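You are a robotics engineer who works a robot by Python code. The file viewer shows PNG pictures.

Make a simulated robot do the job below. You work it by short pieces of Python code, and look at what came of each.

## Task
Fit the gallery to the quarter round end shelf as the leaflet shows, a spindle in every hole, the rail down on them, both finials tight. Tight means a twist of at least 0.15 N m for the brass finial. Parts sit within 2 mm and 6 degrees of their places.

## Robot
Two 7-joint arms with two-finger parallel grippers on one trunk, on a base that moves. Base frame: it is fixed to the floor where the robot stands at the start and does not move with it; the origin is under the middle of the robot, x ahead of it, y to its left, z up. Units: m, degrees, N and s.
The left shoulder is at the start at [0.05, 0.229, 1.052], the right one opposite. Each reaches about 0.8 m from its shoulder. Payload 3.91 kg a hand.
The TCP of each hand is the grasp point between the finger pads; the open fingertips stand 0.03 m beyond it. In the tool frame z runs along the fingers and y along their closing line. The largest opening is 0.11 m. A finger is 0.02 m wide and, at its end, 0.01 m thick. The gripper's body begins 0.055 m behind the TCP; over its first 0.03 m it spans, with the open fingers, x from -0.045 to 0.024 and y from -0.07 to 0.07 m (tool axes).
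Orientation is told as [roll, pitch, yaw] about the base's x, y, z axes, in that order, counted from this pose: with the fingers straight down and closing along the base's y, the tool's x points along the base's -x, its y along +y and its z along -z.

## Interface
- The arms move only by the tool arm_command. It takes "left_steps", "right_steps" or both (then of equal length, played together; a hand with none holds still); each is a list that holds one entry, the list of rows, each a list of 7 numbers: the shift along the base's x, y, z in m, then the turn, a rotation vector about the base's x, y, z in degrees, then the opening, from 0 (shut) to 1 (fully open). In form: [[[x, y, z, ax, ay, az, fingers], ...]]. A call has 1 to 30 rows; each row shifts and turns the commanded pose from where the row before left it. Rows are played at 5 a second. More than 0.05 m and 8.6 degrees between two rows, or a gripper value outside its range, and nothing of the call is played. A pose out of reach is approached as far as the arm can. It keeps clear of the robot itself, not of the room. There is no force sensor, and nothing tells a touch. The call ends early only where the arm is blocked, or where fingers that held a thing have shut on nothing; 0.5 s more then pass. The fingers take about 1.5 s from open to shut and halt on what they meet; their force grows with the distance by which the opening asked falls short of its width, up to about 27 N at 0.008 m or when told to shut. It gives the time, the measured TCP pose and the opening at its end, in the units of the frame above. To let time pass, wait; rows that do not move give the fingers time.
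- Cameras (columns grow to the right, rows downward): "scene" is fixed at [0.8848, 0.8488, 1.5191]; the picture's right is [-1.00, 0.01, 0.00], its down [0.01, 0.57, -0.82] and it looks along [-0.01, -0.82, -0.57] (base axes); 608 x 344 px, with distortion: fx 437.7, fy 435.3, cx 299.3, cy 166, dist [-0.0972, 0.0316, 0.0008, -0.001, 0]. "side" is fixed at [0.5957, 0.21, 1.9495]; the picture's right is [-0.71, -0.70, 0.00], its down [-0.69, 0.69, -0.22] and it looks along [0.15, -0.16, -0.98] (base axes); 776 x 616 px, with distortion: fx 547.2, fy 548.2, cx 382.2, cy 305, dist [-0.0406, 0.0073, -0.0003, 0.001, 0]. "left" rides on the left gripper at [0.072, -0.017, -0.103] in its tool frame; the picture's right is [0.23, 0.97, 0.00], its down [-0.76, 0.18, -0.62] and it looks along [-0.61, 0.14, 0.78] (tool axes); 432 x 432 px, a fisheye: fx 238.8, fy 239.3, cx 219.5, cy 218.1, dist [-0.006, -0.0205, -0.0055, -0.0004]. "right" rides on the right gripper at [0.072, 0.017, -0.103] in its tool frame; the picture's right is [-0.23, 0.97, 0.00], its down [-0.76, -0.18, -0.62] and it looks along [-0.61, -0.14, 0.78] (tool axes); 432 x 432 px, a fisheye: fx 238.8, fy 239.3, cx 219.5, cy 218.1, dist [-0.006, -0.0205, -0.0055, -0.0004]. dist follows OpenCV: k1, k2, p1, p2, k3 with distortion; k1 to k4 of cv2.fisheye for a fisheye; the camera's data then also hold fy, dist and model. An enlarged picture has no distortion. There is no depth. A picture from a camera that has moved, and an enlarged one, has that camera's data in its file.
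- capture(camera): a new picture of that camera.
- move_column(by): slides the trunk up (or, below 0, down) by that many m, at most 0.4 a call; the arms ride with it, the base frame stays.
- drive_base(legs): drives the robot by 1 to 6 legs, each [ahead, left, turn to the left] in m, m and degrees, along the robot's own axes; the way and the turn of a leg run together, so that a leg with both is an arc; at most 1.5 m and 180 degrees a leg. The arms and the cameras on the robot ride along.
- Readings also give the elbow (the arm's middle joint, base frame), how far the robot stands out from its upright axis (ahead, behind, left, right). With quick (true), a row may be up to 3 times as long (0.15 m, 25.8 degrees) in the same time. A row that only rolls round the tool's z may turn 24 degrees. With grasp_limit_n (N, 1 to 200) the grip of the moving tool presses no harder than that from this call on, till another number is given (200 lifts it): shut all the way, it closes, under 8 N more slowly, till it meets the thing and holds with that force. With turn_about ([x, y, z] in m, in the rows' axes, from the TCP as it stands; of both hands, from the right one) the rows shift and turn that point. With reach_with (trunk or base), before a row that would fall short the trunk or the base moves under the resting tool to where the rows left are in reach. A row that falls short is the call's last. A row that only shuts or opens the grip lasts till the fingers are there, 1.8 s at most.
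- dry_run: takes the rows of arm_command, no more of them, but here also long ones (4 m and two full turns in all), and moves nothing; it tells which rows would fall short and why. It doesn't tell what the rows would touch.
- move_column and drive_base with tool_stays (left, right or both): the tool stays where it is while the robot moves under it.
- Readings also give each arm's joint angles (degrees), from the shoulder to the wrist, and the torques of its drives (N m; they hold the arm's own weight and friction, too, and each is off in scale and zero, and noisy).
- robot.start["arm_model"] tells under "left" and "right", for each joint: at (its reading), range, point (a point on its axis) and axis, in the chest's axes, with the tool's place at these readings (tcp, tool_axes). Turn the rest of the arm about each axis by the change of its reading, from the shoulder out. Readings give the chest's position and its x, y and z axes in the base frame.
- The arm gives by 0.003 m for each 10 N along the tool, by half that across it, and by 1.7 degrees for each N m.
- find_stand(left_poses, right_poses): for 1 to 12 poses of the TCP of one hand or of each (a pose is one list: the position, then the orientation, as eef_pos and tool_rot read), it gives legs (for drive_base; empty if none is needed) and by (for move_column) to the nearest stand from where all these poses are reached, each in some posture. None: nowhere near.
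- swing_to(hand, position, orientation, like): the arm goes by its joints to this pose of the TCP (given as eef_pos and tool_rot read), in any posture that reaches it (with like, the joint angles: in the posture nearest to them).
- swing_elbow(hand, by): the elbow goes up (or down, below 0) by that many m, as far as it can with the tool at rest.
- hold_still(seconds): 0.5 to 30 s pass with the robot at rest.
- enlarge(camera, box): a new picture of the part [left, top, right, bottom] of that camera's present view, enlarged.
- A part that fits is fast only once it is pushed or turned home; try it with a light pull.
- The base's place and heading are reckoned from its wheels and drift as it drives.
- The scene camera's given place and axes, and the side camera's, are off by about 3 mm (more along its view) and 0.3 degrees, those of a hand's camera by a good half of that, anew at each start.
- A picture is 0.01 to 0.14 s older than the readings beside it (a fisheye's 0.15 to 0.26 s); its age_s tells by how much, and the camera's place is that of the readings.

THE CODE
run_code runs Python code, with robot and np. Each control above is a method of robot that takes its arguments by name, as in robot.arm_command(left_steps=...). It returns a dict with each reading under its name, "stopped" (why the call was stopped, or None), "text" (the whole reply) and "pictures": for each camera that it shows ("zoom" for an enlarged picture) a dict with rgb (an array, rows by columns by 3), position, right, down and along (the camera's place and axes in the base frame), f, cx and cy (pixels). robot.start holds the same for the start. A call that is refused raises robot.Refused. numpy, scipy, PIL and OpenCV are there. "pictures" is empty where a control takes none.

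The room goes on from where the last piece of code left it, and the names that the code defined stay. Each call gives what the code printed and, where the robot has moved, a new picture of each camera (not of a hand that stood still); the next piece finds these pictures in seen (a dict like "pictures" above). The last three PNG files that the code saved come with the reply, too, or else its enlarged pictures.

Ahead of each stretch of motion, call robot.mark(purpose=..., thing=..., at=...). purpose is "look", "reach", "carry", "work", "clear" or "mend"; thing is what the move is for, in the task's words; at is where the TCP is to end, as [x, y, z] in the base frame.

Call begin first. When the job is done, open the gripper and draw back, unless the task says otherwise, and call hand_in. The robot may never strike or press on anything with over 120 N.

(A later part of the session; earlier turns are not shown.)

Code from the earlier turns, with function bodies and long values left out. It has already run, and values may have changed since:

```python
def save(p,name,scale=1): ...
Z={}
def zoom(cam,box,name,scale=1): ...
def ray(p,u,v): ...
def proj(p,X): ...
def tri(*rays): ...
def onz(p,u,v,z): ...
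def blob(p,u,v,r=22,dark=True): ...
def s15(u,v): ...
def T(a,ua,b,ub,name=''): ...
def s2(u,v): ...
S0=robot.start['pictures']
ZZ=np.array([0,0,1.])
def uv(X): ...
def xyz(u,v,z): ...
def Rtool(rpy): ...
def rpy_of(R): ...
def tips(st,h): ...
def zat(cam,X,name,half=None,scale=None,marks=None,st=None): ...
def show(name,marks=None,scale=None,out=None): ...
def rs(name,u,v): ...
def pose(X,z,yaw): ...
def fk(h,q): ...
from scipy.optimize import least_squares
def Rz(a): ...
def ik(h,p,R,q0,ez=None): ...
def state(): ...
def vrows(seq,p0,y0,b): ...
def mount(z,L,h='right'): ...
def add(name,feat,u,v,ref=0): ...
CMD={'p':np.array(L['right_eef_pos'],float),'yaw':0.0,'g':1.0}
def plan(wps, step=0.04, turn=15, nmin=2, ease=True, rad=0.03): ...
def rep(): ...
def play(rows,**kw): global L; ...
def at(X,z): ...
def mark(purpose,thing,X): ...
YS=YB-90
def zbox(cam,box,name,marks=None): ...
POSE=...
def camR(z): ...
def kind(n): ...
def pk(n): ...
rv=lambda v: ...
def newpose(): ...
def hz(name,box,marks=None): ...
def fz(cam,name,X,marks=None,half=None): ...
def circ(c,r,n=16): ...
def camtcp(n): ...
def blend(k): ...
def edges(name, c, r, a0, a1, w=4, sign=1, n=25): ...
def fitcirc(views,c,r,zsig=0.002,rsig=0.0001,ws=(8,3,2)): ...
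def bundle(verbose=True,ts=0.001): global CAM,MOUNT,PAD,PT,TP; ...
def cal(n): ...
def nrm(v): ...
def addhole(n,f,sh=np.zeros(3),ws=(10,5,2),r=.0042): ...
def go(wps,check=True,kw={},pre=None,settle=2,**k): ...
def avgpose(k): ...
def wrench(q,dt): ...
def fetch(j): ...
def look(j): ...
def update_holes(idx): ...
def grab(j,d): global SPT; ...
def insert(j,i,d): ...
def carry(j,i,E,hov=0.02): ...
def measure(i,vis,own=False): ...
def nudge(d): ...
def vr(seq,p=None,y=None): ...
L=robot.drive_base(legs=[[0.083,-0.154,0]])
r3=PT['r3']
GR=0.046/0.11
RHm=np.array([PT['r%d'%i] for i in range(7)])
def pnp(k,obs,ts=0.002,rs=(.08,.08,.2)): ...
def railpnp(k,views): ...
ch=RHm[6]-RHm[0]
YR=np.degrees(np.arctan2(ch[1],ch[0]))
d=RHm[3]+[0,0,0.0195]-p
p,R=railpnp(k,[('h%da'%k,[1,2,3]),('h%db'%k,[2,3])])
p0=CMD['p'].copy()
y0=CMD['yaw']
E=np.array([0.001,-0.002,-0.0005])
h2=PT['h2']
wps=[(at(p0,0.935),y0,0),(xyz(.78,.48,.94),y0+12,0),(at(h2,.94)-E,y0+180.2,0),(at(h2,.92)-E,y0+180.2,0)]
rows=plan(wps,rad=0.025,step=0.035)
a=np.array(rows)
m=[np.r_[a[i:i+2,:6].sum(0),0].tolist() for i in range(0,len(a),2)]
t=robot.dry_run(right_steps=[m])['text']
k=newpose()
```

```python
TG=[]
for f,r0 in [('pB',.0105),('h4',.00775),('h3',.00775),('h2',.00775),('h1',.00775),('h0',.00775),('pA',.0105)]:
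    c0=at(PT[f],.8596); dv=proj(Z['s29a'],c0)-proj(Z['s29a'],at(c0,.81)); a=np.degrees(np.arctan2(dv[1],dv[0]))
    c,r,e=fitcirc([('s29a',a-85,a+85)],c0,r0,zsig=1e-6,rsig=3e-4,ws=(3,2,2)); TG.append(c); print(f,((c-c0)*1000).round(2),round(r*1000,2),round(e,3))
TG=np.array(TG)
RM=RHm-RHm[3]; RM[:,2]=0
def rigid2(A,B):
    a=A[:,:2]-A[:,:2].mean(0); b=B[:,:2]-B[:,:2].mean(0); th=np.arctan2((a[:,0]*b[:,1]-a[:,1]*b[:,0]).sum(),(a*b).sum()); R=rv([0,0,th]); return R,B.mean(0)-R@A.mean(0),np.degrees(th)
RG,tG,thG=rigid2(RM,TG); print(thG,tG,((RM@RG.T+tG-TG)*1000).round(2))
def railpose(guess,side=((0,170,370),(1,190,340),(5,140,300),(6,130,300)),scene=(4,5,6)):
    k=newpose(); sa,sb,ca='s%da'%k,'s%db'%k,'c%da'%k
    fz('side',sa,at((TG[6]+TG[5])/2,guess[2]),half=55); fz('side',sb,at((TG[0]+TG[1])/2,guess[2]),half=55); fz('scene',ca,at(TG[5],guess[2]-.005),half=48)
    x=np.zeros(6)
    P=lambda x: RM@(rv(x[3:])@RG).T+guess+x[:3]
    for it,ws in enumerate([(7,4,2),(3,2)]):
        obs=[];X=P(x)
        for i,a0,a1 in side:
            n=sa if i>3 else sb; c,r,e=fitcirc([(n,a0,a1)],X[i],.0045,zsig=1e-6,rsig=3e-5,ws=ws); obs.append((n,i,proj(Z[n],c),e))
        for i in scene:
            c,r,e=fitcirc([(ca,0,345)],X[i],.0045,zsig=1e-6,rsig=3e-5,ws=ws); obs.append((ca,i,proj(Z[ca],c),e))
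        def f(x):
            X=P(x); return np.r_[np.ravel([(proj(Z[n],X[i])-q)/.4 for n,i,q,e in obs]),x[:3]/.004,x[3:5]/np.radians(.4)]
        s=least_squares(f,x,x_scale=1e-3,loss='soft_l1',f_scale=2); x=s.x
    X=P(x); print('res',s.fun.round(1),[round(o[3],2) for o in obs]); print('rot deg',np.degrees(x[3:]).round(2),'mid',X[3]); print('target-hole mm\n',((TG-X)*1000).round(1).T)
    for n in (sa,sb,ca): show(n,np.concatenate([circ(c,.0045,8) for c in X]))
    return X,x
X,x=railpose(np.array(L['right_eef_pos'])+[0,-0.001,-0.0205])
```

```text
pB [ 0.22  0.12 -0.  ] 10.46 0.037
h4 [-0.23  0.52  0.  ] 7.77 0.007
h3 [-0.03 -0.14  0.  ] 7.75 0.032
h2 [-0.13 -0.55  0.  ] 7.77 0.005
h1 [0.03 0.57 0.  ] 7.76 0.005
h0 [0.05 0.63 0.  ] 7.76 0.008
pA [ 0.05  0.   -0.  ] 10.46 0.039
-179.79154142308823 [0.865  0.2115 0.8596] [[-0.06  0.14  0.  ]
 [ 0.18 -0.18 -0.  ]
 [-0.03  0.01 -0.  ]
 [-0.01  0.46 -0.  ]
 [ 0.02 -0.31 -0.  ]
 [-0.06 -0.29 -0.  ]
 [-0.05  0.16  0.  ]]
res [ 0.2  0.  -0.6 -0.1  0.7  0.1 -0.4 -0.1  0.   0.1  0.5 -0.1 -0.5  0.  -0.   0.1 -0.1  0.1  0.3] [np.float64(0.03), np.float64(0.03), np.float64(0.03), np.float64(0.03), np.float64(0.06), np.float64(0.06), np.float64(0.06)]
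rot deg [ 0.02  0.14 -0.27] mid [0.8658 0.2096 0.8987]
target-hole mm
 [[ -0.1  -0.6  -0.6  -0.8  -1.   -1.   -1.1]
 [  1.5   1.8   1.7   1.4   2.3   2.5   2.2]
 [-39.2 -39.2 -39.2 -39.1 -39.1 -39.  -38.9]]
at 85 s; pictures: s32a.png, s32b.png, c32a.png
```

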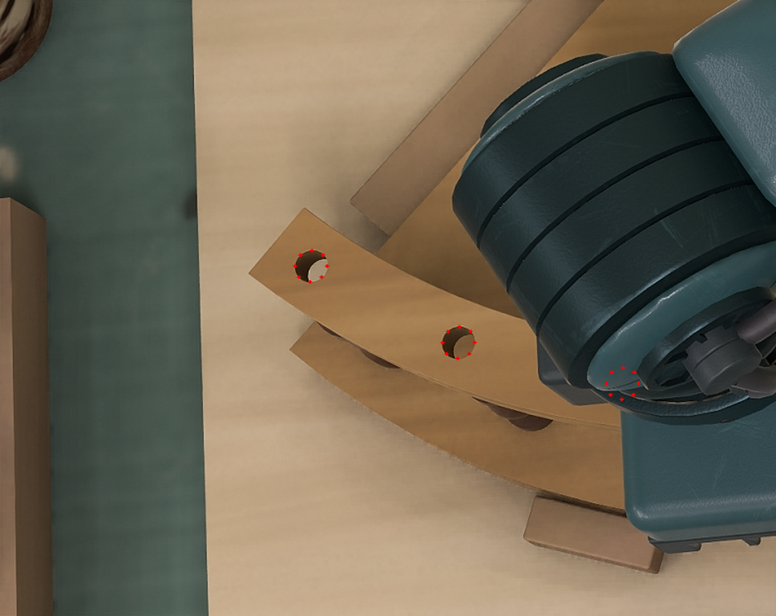

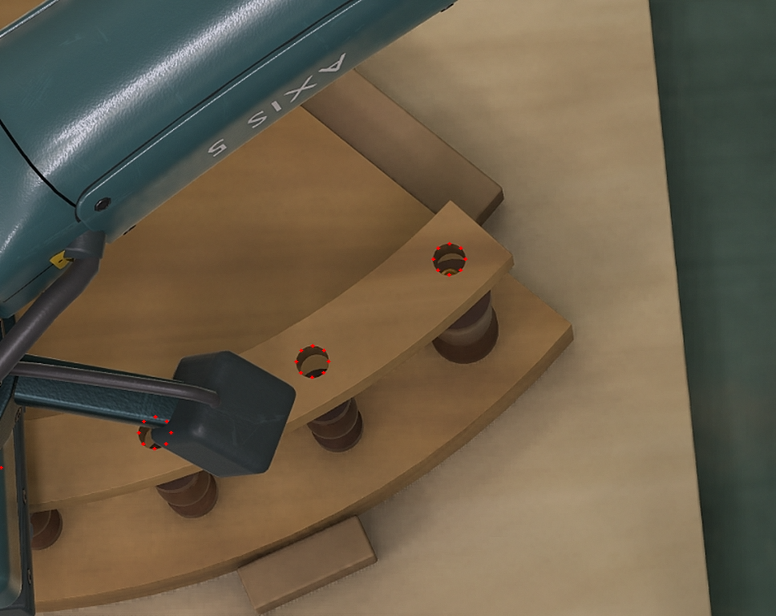

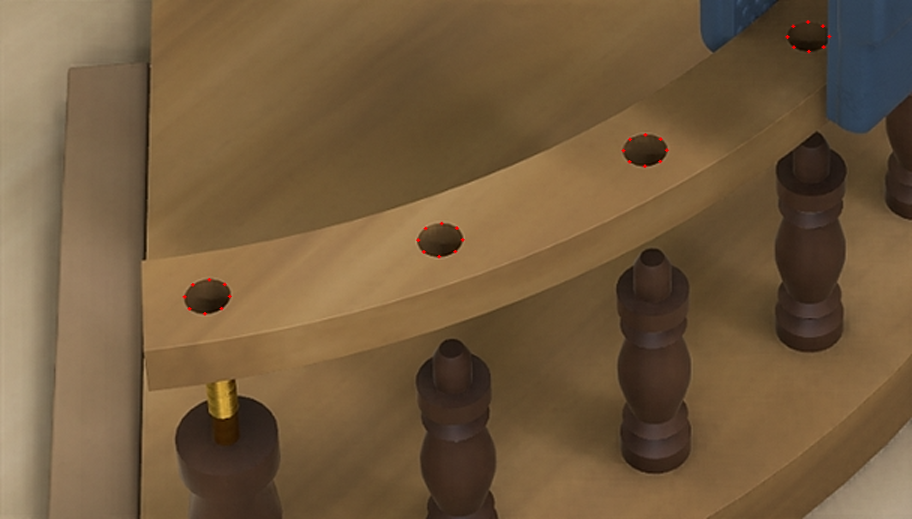

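```python
tq0=np.array(L['right_joint torques'])
play([[-0.0007,0.0016,-0.002,0,0,0.27,0],[0,0,-0.003,0,0,0,0],[0,0,-0.005,0,0,0,0],[0,0,-0.0045,0,0,0,0],[0]*7])
print('wrench',wrench(L['right_joint angles'],np.array(L['right_joint torques'])-tq0).round(2))
X,x=railpose(X[3]+[-.0007,.0016,-.0145])
```

```text
t 85.9 stop None pos [0.865, 0.2128, 0.9076] err mm [ 1.5 -2.4  1.6] rot [0.0, 0.0, 50.7] open 0.0241 
   q [81.3, 23.5, -94.0, 103.1, -99.5, 84.5, -150.5] tq [12.89, -0.36, 6.73, 0.34, 0.04, 0.01, -0.03]
wrench [ 2.11  4.33 -0.2  -0.76  0.47  0.  ]
res [ 0.6 -0.  -0.2  0.   0.4  0.5 -0.4 -0.1 -0.5 -0.1  0.2  0.1 -0.2 -0.1 -0.   0.2  0.3 -0.1  0.3] [np.float64(0.05), np.float64(0.03), np.float64(0.03), np.float64(0.03), np.float64(0.04), np.float64(0.07), np.float64(0.06)]
rot deg [-0.05  0.13  0.15] mid [0.865  0.2122 0.8854]
target-hole mm
 [[ -0.3  -0.4  -0.    0.1   0.1   0.3   0.3]
 [ -0.7  -0.4  -0.7  -1.2  -0.5  -0.7  -1.2]
 [-26.1 -26.  -25.9 -25.8 -25.7 -25.6 -25.5]]
at 86 s; pictures: scene, right, side, s33a.png, s33b.png, c33a.png
```

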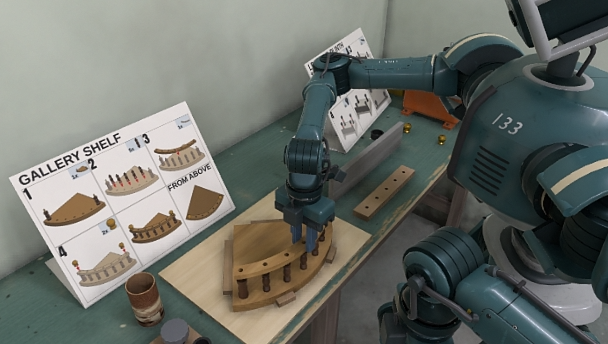

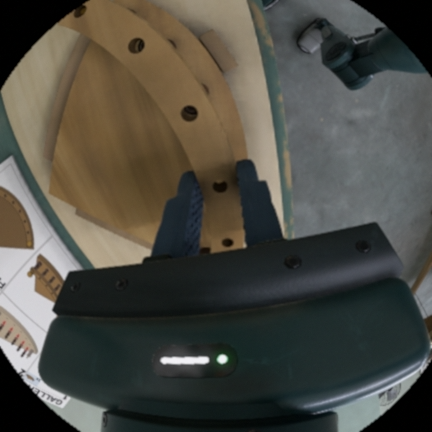

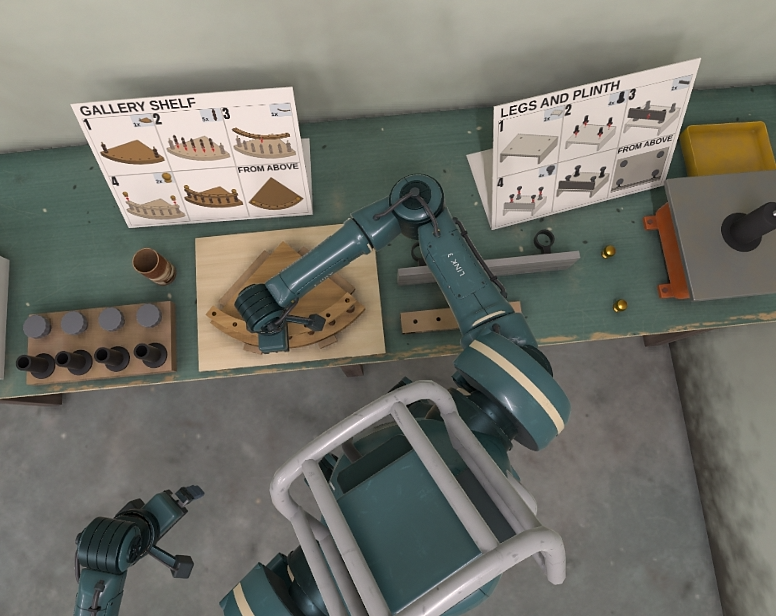

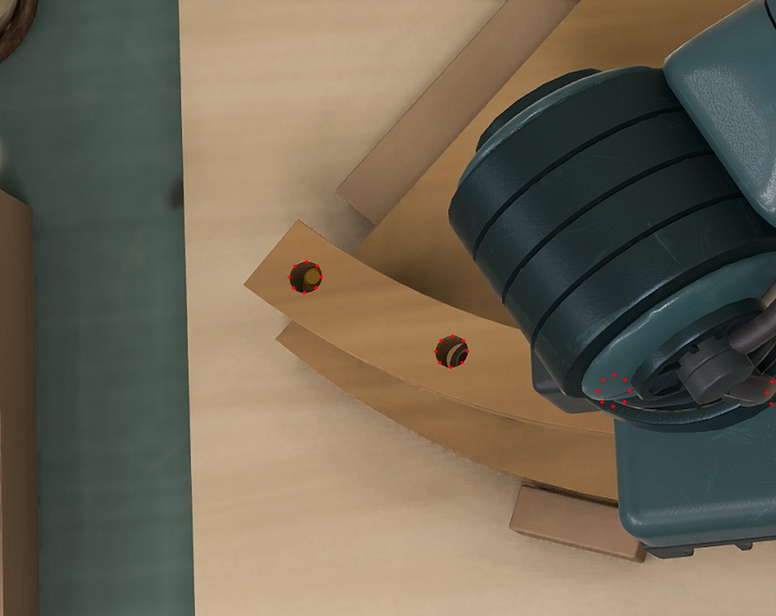

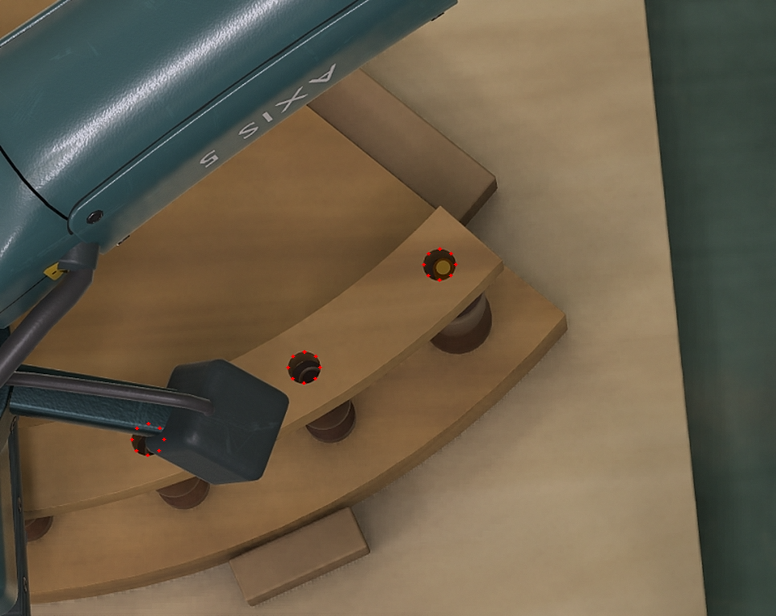

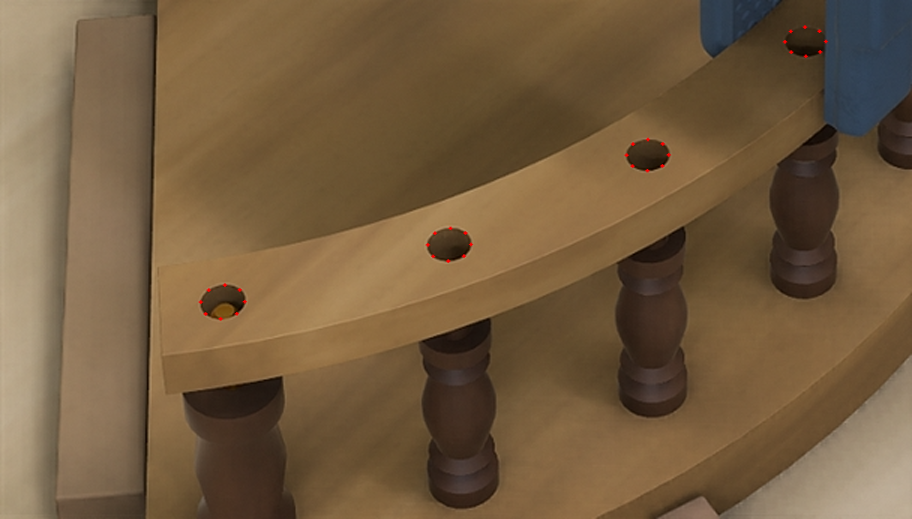

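```python
mark('work','rail',at(h2,0.892))
tq0=np.array(L['right_joint torques'])
play([[0,-0.0007,-0.002,0,0,-0.1,0],[0,0,-0.003,0,0,0,0],[0,0,-0.003,0,0,0,0],[0,0,-0.004,0,0,0,0],[0,0,-0.003,0,0,0,0],[0,0,-0.002,0,0,0,0],[0]*7])
print('wrench',wrench(L['right_joint angles'],np.array(L['right_joint torques'])-tq0).round(2))
X,x=railpose(at(tG,0.8718))
```

```text
t 87.3 stop None pos [0.8647, 0.2121, 0.8935] err mm [ 1.2 -2.4  4.5] rot [-0.4, -0.1, 50.7] open 0.0241 
   q [80.1, 23.2, -95.0, 102.3, -101.2, 83.4, -150.6] tq [10.05, -0.81, 4.78, 0.01, 0.04, -0.54, -0.14]
wrench [ 0.83  1.8  -8.3   0.2   0.07  0.11]
res [-0.2  0.6 -0.6 -0.5  0.1 -0.1  1.7  2.7 -0.7  0.1 -0.2 -0.3 -0.8 -0.8  0.2  0.  -0.1  0.1 -0.6] [np.float64(0.03), np.float64(0.01), np.float64(0.03), np.float64(0.15), np.float64(0.06), np.float64(0.07), np.float64(0.08)]
rot deg [ 0.02 -0.23  0.14] mid [0.8657 0.2115 0.8715]
target-hole mm
 [[ -1.   -1.1  -0.8  -0.7  -0.6  -0.5  -0.5]
 [ -0.1   0.2  -0.   -0.5   0.2   0.   -0.5]
 [-11.6 -11.7 -11.8 -11.9 -12.  -12.2 -12.4]]
at 87 s; pictures: scene, right, side, s34a.png, s34b.png, c34a.png
```

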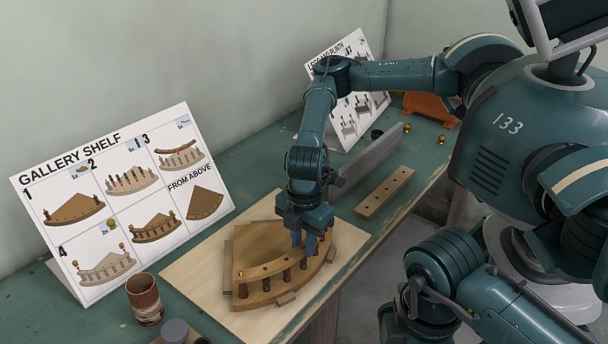

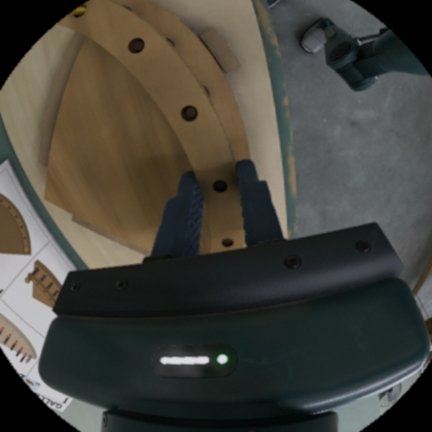

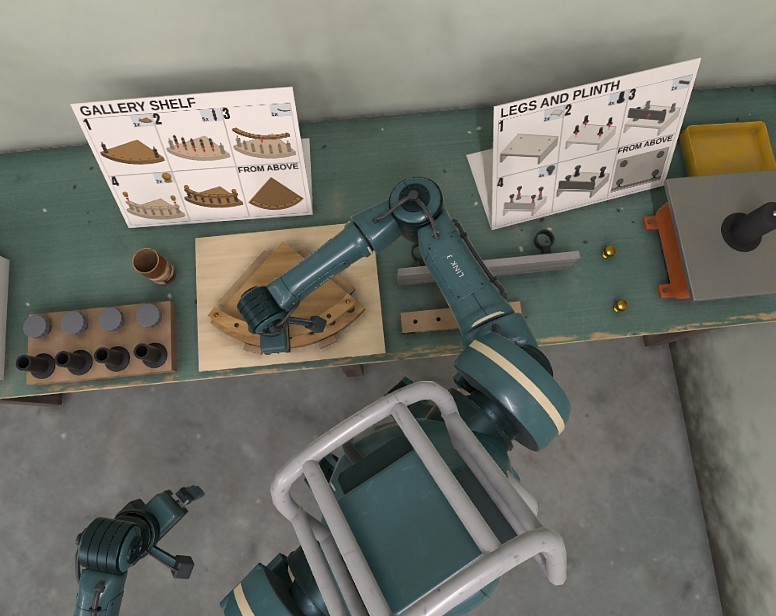

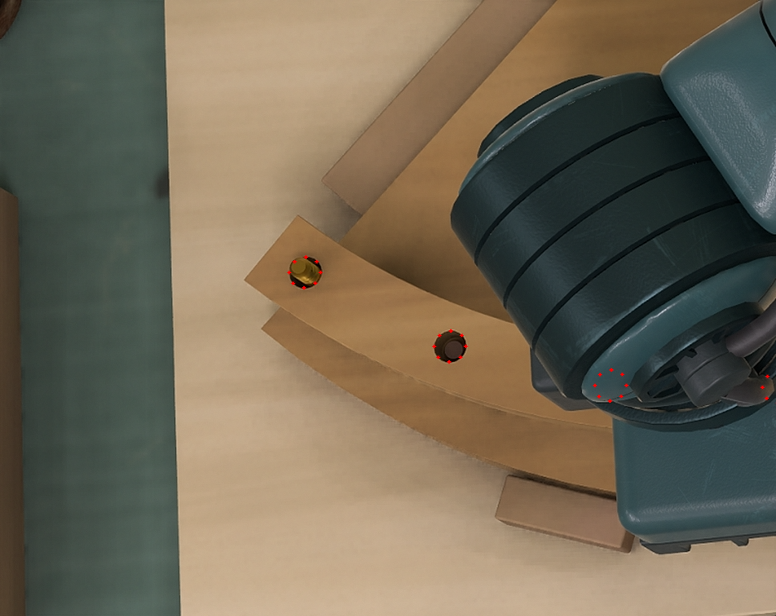

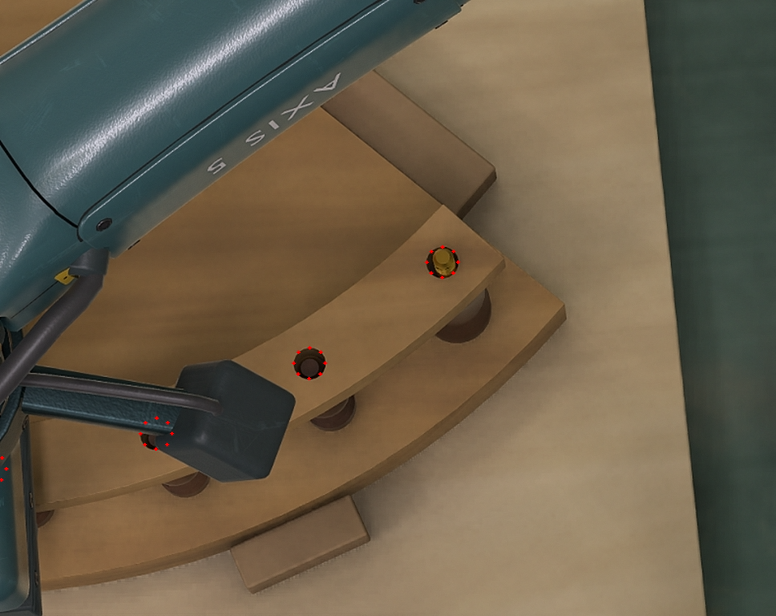

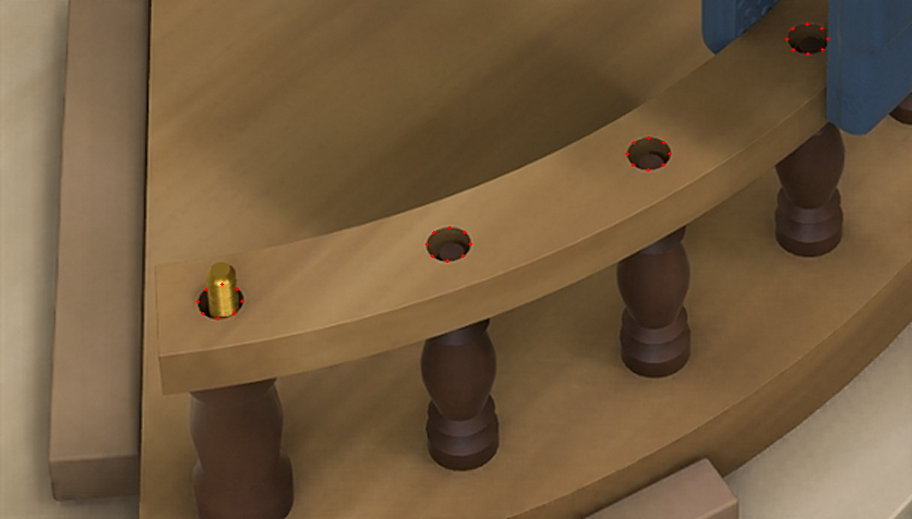

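```python
cal('fin_s');cal('sF')
FB=[]
for nm,top_s,top_c,base_c in [('F1',(358,134),(229,190),(217,277)),('F2',(434,480),(676,338),(662,430))]:
    t,e=tri(rs('sF',*top_s),rs('fin_s',*top_c)); 
    c,r,e2=fitcirc([('fin_s',30,150),('sF',100,190)],at(t,0.779),.0095,zsig=.0004,rsig=.001,ws=(4,2,2)); print(nm,t,e,'base',c,r,e2,uv(c)); FB.append(c)
# profile from the scene picture
def prof(n,c,pts):
    for u,v in pts:
        o,d=rs(n,u,v); X,e=tri((o,d),(at(c,0),ZZ)); print('  z',round((X[2]-c[2])*1000,1),'r',round(e[0]*2000,1))
prof('fin_s',FB[1],[(621,368),(728,371),(618,421),(705,429)])
mk=np.concatenate([np.r_[circ(c,.0097),circ(c+[0,0,.017],.012),circ(c+[0,0,.026],.005)] for c in FB])
show('fin_s',mk); show('sF',mk)
pS=dict(S0['side']); pS['position']=CAM['side'][0]; pS['right'],pS['down'],pS['along']=CAM['side'][1].T
print('sander table',uv(onz(pS,693,300,.913)),uv(onz(pS,665,180,.913)),'plinth end',uv(onz(pS,580,255,.862)))
B2=np.zeros(3)
for F,P in ((FB[0],TG[6]),(FB[1],TG[0])):
    seq=[(at(CMD['p'],.94),50),(xyz(.665,.45,.95),-10),(xyz(.665,.25,.95),-75),(at(F,.93),YS),(at(F,.82),YS),(at(F,.94),YS),(xyz(.665,.25,.95),-75),(xyz(.665,.45,.95),-10),(at(P,.94),40),(at(P,.91),40),(at(P,.91),-120),(at(P,.91),-270)]
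    print(robot.dry_run(right_steps=[vr(seq)])['text'])
```

```text
F1 [ 0.5034 -0.4176  0.8058] [np.float64(0.00018787700379981935), np.float64(0.00018787700379988906)] base [ 0.5032 -0.4174  0.7785] 0.01037781790435868 0.04299855353343419 [ 0.6538 -0.0003  0.7785]
F2 [ 0.4071 -0.341   0.8057] [np.float64(0.0004910133433401646), np.float64(0.0004910133433401742)] base [ 0.4068 -0.3403  0.7785] 0.010071171966673316 0.036080888631487805 [ 0.5304 -0.0024  0.7785]
  z 16.4 r 12.5
  z 21.0 r 12.8
  z 1.1 r 10.5
  z 3.4 r 10.5
sander table [ 0.5067 -0.0937  0.913 ] [ 0.762  -0.0922  0.913 ] plinth end [0.6333 0.0926 0.862 ]
every row is in reach
every row is in reach
at 87 s; pictures: scene, side, fin_s.png, sF.png
```

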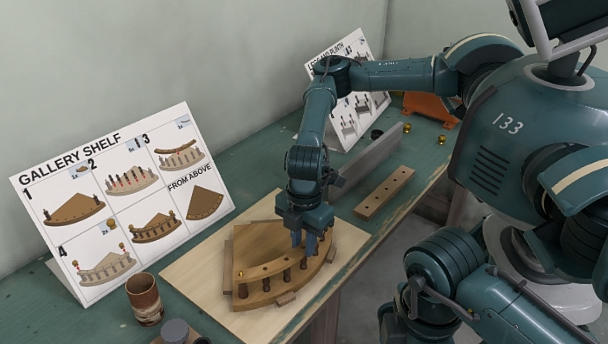

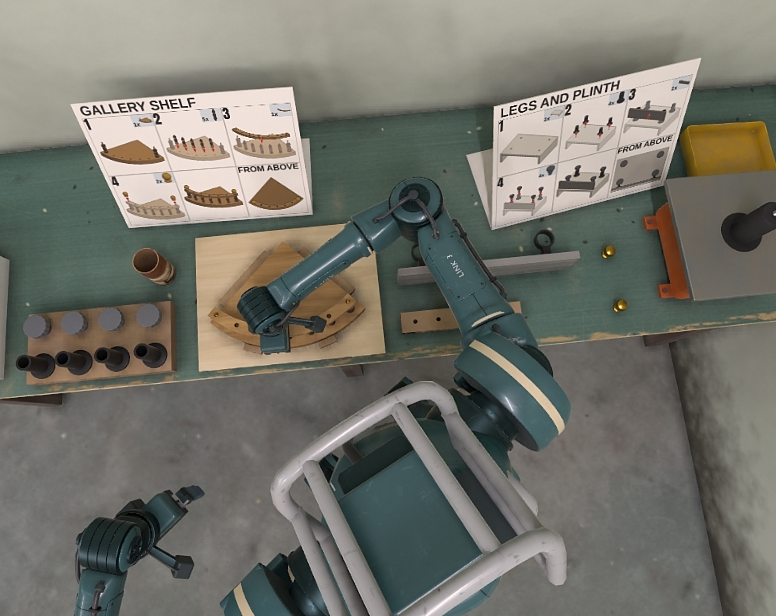

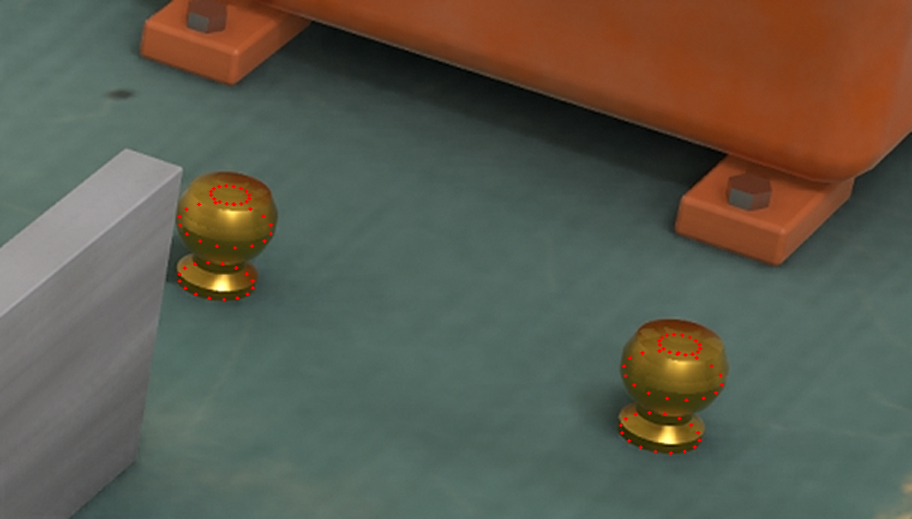

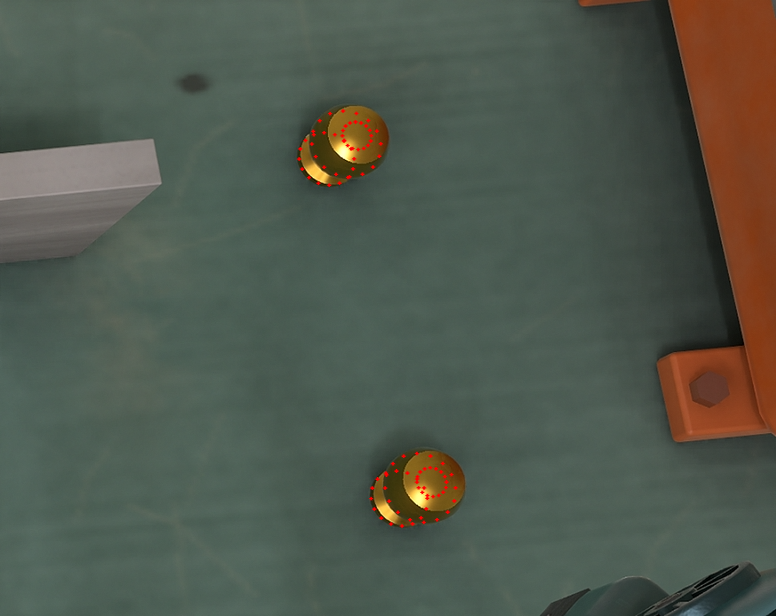

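```python
p0=CMD['p'].copy(); y0=CMD['yaw']; GF=0.05/0.11
mark('clear','rail',at(p0,.945))
play([[0,0,0,0,0,0,0.04/0.11]])
F=FB[1]; E=np.array([0.001,-0.002,0.0])
mark('reach','first finial',at(F,.8175))
go([(at(p0,.95),y0,0.044/0.11),(xyz(.665,.45,.95),-10,GF),(xyz(.665,.25,.95),-70,GF),(at(F,.92)-E,YS+5,GF),(at(F,.8185)-E,YS,GF)],rad=0.045,step=0.048,settle=0) if len(plan([(at(p0,.95),y0,0),(xyz(.665,.45,.95),-10,GF),(xyz(.665,.25,.95),-70,GF),(at(F,.92)-E,YS+5,GF),(at(F,.8185)-E,YS,GF)],rad=0.045,step=0.048))<=28 else (
 go([(at(p0,.95),y0,0.044/0.11),(xyz(.665,.45,.95),-10,GF),(xyz(.665,.25,.95),-70,GF),(at(F,.92)-E,YS+3,GF),(at(F,.88)-E,YS,GF)],rad=0.045,step=0.048,settle=0),
 go([(at(F,.8185)-E,YS,GF)],step=0.025))
def flook(F):
    k=newpose(); a='h%da'%k
    hz(a,[150,110,290,250]); avgpose(k); cal(a); p,R=POSE['h%d'%k][0],Rtool(POSE['h%d'%k][1])
    show(a,np.r_[circ(F,.0105),circ(F+[0,0,.0265],.0097)]); print(k); return k,a,p,R
k,a,p,R=flook(F)
fz('scene','chk',at(PT['h2'],.85)+[0.03,0,0],half=100)
fz('side','chk2',at(PT['h2'],.86),half=80)
```

```text
t 88.1 stop None pos [0.8652, 0.2124, 0.8883] err mm [ 1.7 -2.1 -0.7] rot [-0.4, -0.1, 50.7] open 0.04 
   q [79.8, 23.2, -95.3, 102.3, -101.6, 83.0, -150.6] tq [12.83, 0.27, 6.77, 1.46, -0.03, 0.05, -0.04]
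t 94.0 stop None pos [0.4081, -0.3429, 0.8179] err mm [ 2.3 -4.6 -0.6] rot [-0.2, -0.1, -129.6] open 0.0482 
   q [54.9, 130.6, -127.0, 101.4, -63.6, 26.2, -104.7] tq [-5.11, 6.23, 2.86, -1.91, -0.07, 0.01, 0.05]
35
at 94 s; pictures: scene, right, side, h35a.png, chk.png, chk2.png
```

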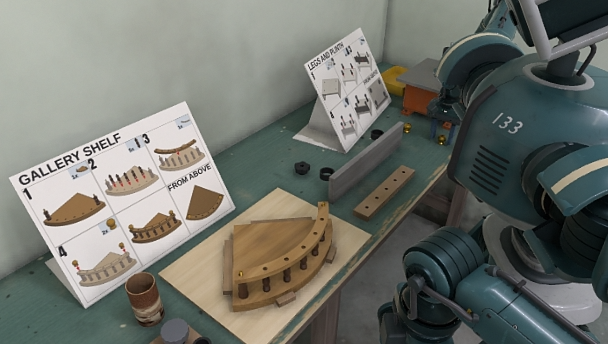

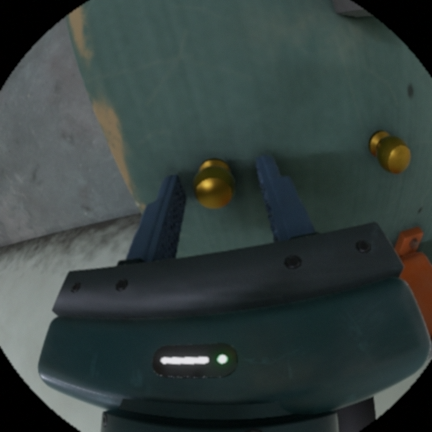

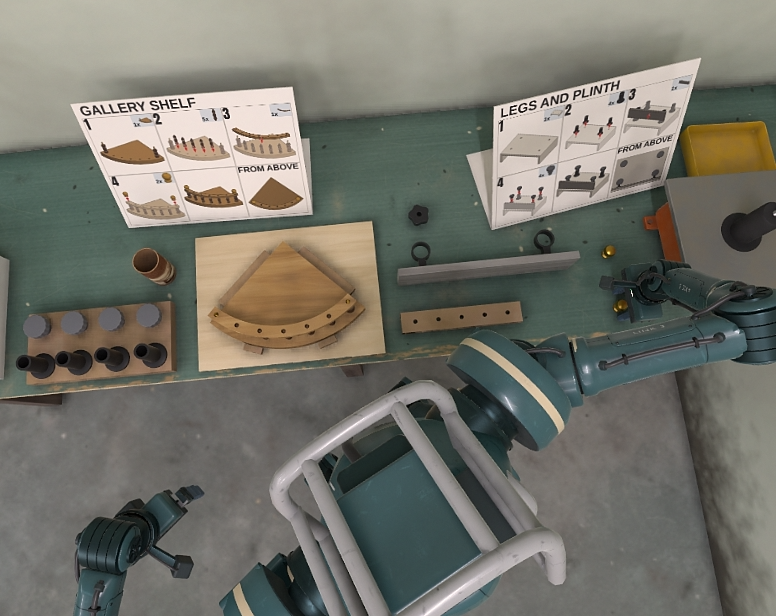

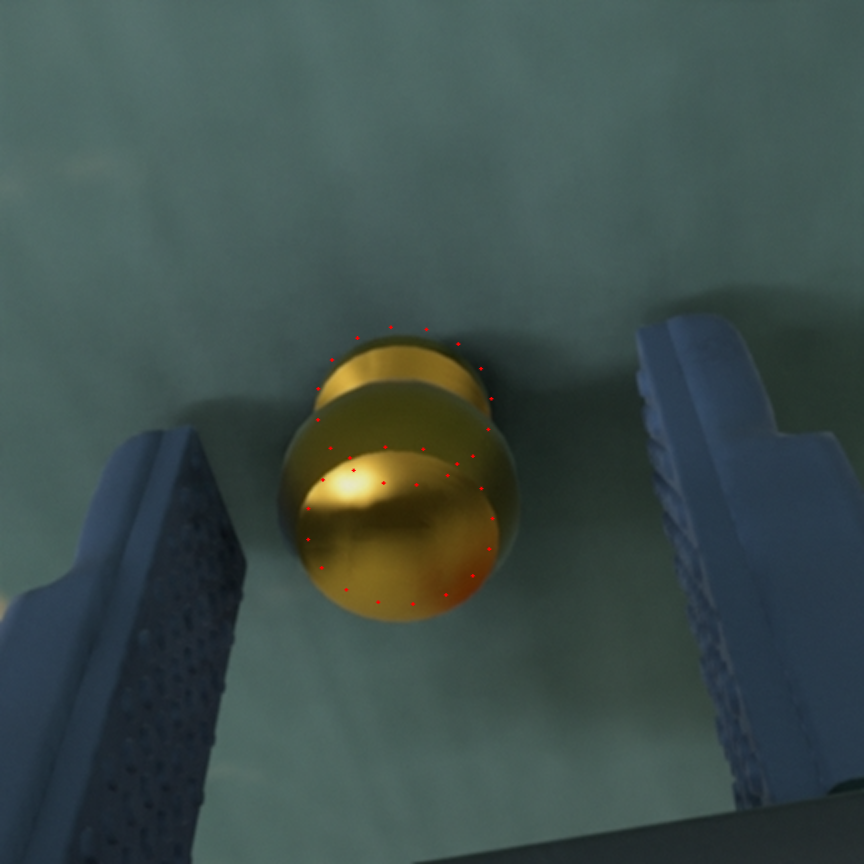

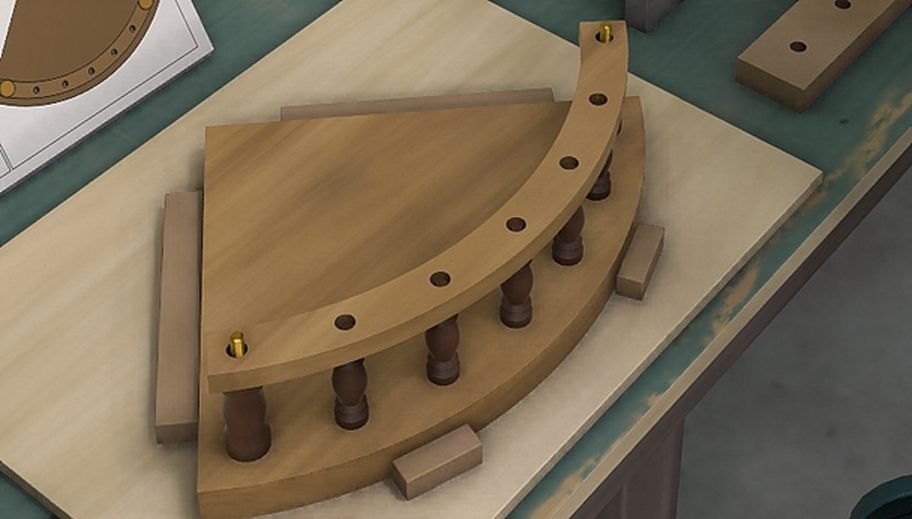

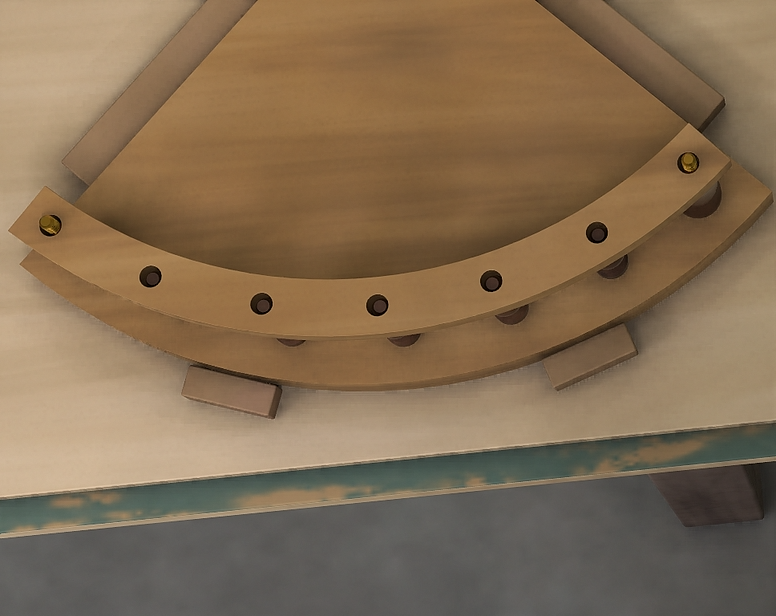

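```python
for Fi in FB:
    c,r,e=fitcirc([('sF',80,200,-1)],Fi+[0,0,.027],.0100,zsig=1e-6,rsig=.001,ws=(4,2,2)); c,r,e=fitcirc([('sF',80,200,-1),('sF',-100,-30,-1)],c,r,zsig=1e-6,rsig=.001,ws=(3,2)); print('cap',(c-Fi)*1000,r,e)
RC=r
cb,rb,e=fitcirc([(a,-140,-70,1)],F+[-.001,-.001,0],.0104,zsig=1e-6,rsig=2e-5,ws=(3,2)); print('base',R.T@(cb-p)*1000,rb,e)
cf,rf,e=fitcirc([(a,-160,-25,-1)],F+[-.001,-.001,.0025],.0104,zsig=1e-6,rsig=3e-4,ws=(4,2)); print('flange',R.T@(cf-p)*1000,rf,e)
cc,rc,e=fitcirc([(a,-160,-20,-1),(a,70,150,-1)],F+[-.001,-.001,.027],.0102,zsig=1e-6,rsig=5e-4,ws=(6,3,2)); print('cap',R.T@(cc-p)*1000,rc,e)
show(a,np.r_[circ(cb,rb),circ(cf,rf),circ(cc,rc)])
fz('side','stB',PT['tB'],half=50); fz('scene','ctB',PT['tB'],half=36)
```

```text
cap [-0.0634 -0.1316 27.    ] 0.010489181868811344 0.038348312254608136
cap [ 0.003  -0.0902 27.    ] 0.010195313976467234 0.08012210907346137
base [ 0.5257 -3.4148 39.749 ] 0.010400326190763103 0.03665951272518661
flange [ 0.1779 -3.3373 37.2501] 0.010567382106364601 0.02200935238379567
cap [ 0.2539 -3.3745 12.7496] 0.010575587186633921 0.024909944987043523
at 94 s; pictures: h35a.png, stB.png, ctB.png
```

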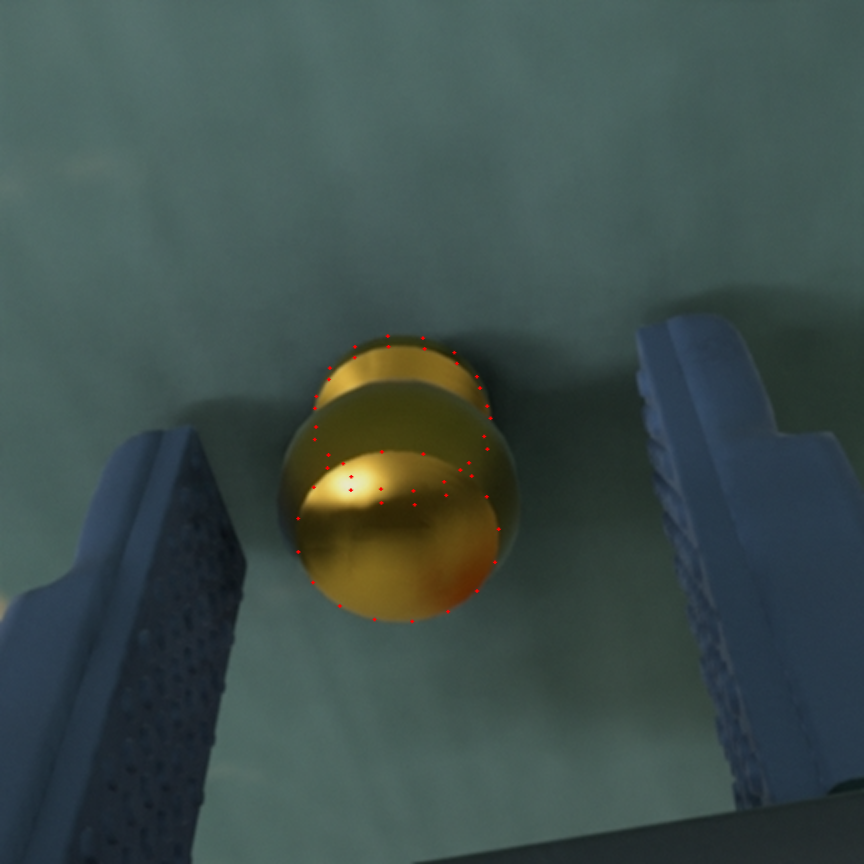

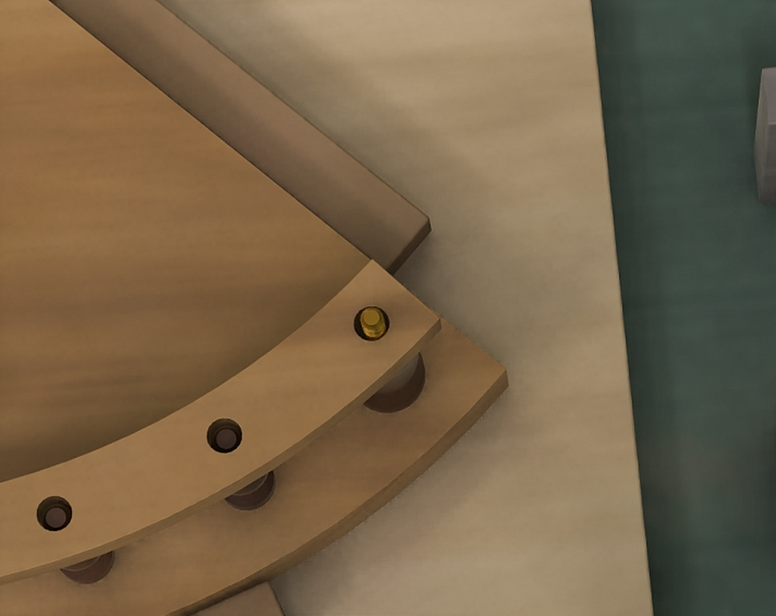

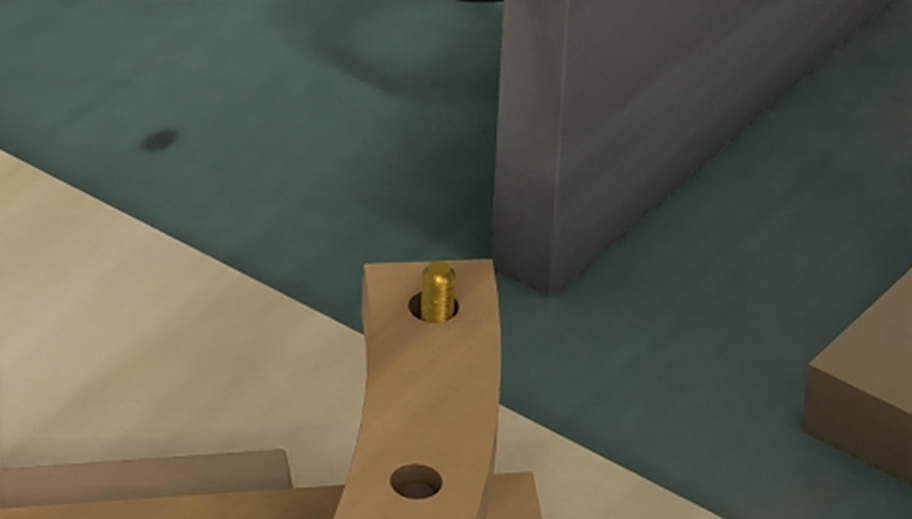

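```python
c,r,e=fitcirc([('stB',-180,0,-1)],PT['tB']-[0,0,.0015],.003,zsig=1e-6,rsig=1e-4,ws=(3,2)); print('studB side',c,r,e)
print(tri(rs('stB',372,317),rs('ctB',438.5,268)))
RE={}
for nm,s_,c_ in [('Bi',(373,260),(364,264)),('Bo',(440,321),(493,259))]:
    RE[nm],e=tri(rs('stB',*s_),rs('ctB',*c_)); print(nm,RE[nm],e)
SB=at(c,.8804)
d=R@np.array([0.00025,-0.00335,0])
play([[float(d[0]),float(d[1]),0,0,0,0,0.04/0.11],[0]*7,[0]*7])
def inhand(z0=0.0397):
    k=newpose(); a='h%da'%k
    hz(a,[150,110,290,250]); avgpose(k); cal(a); p,R=POSE['h%d'%k][0],Rtool(POSE['h%d'%k][1])
    cf,rf,e=fitcirc([(a,-155,-50,-1)],p+R@[0,0,z0-.0025],.01057,zsig=1e-6,rsig=2e-5,ws=(7,4,2)); 
    cc,rc,e2=fitcirc([(a,-160,-40,-1),(a,60,140,0)],p+R@[0,0,z0-.027],.01057,zsig=1e-6,rsig=3e-4,ws=(7,4,2))
    print(k,'flange',(R.T@(cf-p)*1000).round(2),round(e,3),'cap',(R.T@(cc-p)*1000).round(2),round(rc*1000,2),round(e2,3))
    show(a,np.r_[circ(cf,rf),circ(cc,rc)]); return k,R.T@(cf-p),R.T@(cc-p)
k,ff,fc=inhand()
for y in (45,50,55,60):
    seq=[(at(F,.94),YS),(xyz(.665,.25,.95),-70),(xyz(.665,.45,.95),-5),(at(SB,.945),y),(at(SB,.91),y)]
    print(y,robot.dry_run(right_steps=[vr(seq)])['text'])
```

```text
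studB side [0.8164 0.0785 0.8789] 0.003041456004568661 0.03912225409419441
(array([0.8163, 0.0783, 0.8806]), [np.float64(5.488480149058018e-05), np.float64(5.488480149081171e-05)])
Bi [0.829  0.0663 0.8717] [np.float64(0.00017655307087876803), np.float64(0.00017655307087855864)]
Bo [0.805  0.0655 0.872 ] [np.float64(0.00026301871407431986), np.float64(0.0002630187140743913)]
t 94.8 stop None pos [0.4048, -0.3393, 0.8171] err mm [ 1.4 -3.3 -1.4] rot [-0.3, -0.1, -129.7] open 0.0248 
   q [54.8, 131.0, -127.5, 102.1, -63.8, 25.6, -104.7] tq [-5.2, 6.11, 2.4, -2.31, -0.02, 0.09, 0.03]
36 flange [-0.25 -0.17 37.2 ] 0.023 cap [-0.37 -0.26 12.7 ] 10.63 0.028
45 every row is in reach
50 every row is in reach
55 every row is in reach
60 every row is in reach
at 95 s; pictures: scene, right, side, h36a.png
```

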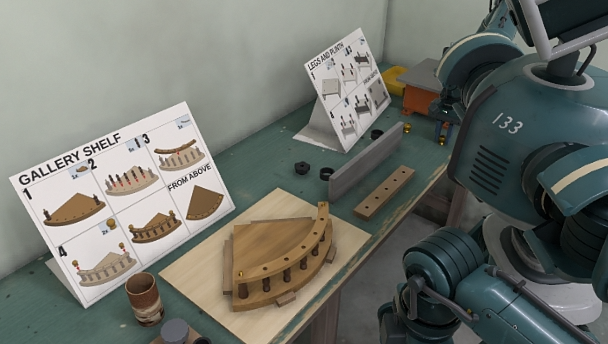

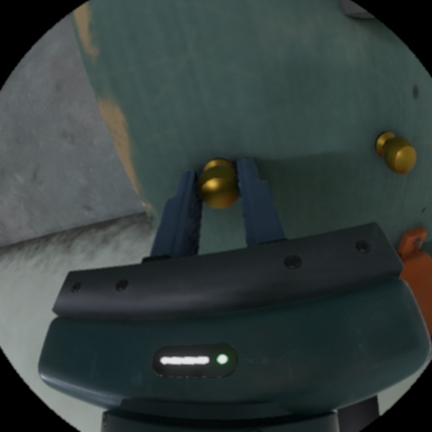

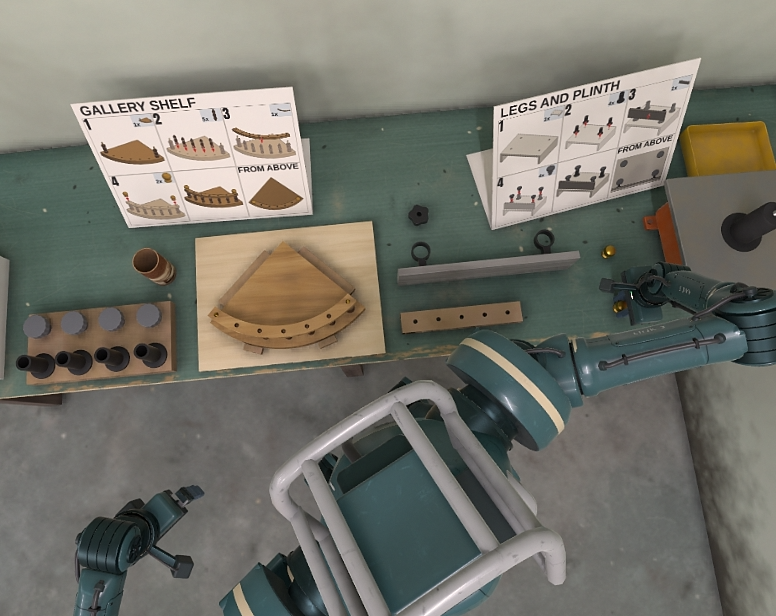

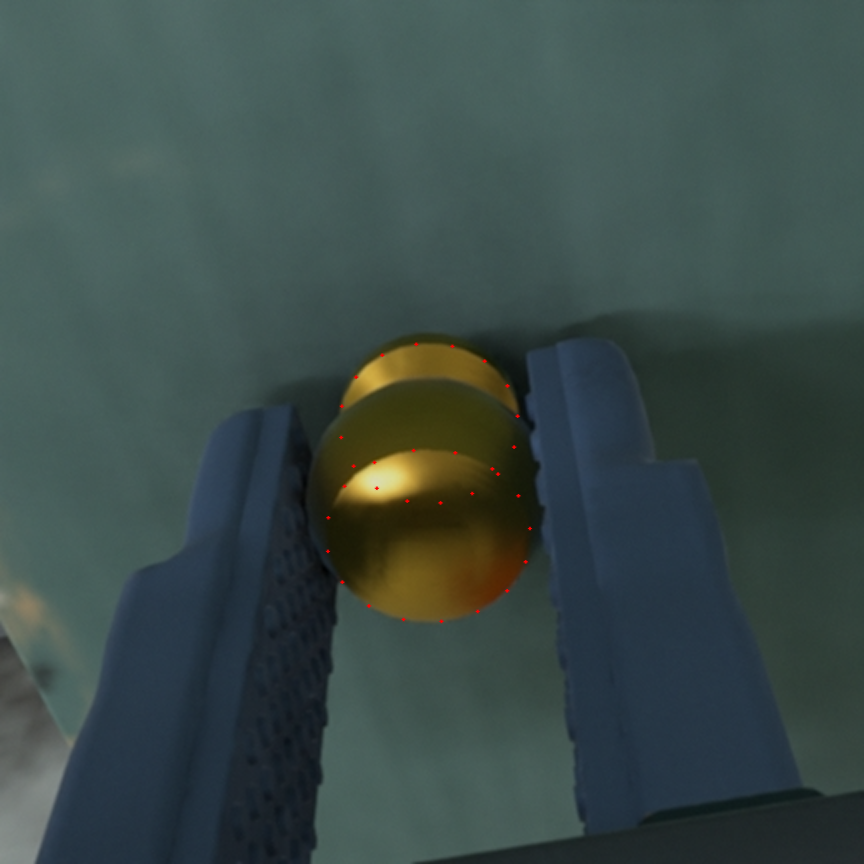

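```python
SB=np.array([0.8163,0.0784,0.8805]); E=np.array([0.0012,-0.003,-0.0003]); p0=CMD['p'].copy()
mark('carry','first finial',at(SB,.919))
go([(at(p0,.94),YS+3,0),(xyz(.665,.25,.955),-68,0),(xyz(.665,.45,.955),0,0),(at(SB,.955)-E,48,0),(at(SB,.926)-E,48,0)],rad=0.045,step=0.048)
k,ff,fc=inhand()
hz('h%db'%k,[150,60,300,210],marks=[RE['Bi'],RE['Bo'],PT['cB'],SB])
fz('scene','c%da'%k,SB+[0,0,.008],half=36,marks=[SB])
```

```text
t 100.5 stop None pos [0.8162, 0.0779, 0.925] err mm [ 1.1 -3.5 -1.3] rot [0.1, -0.2, 48.2] open 0.0248 
   q [-58.7, 142.9, 40.6, 124.4, -83.4, 52.8, -154.0] tq [11.73, 0.85, 5.02, -0.41, 0.03, 0.06, 0.0]
37 flange [ 1.07  0.3  37.2 ] 0.062 cap [-0.23 -0.27 12.7 ] 10.64 0.062
at 101 s; pictures: scene, right, side, h37a.png, h37b.png, c37a.png
```

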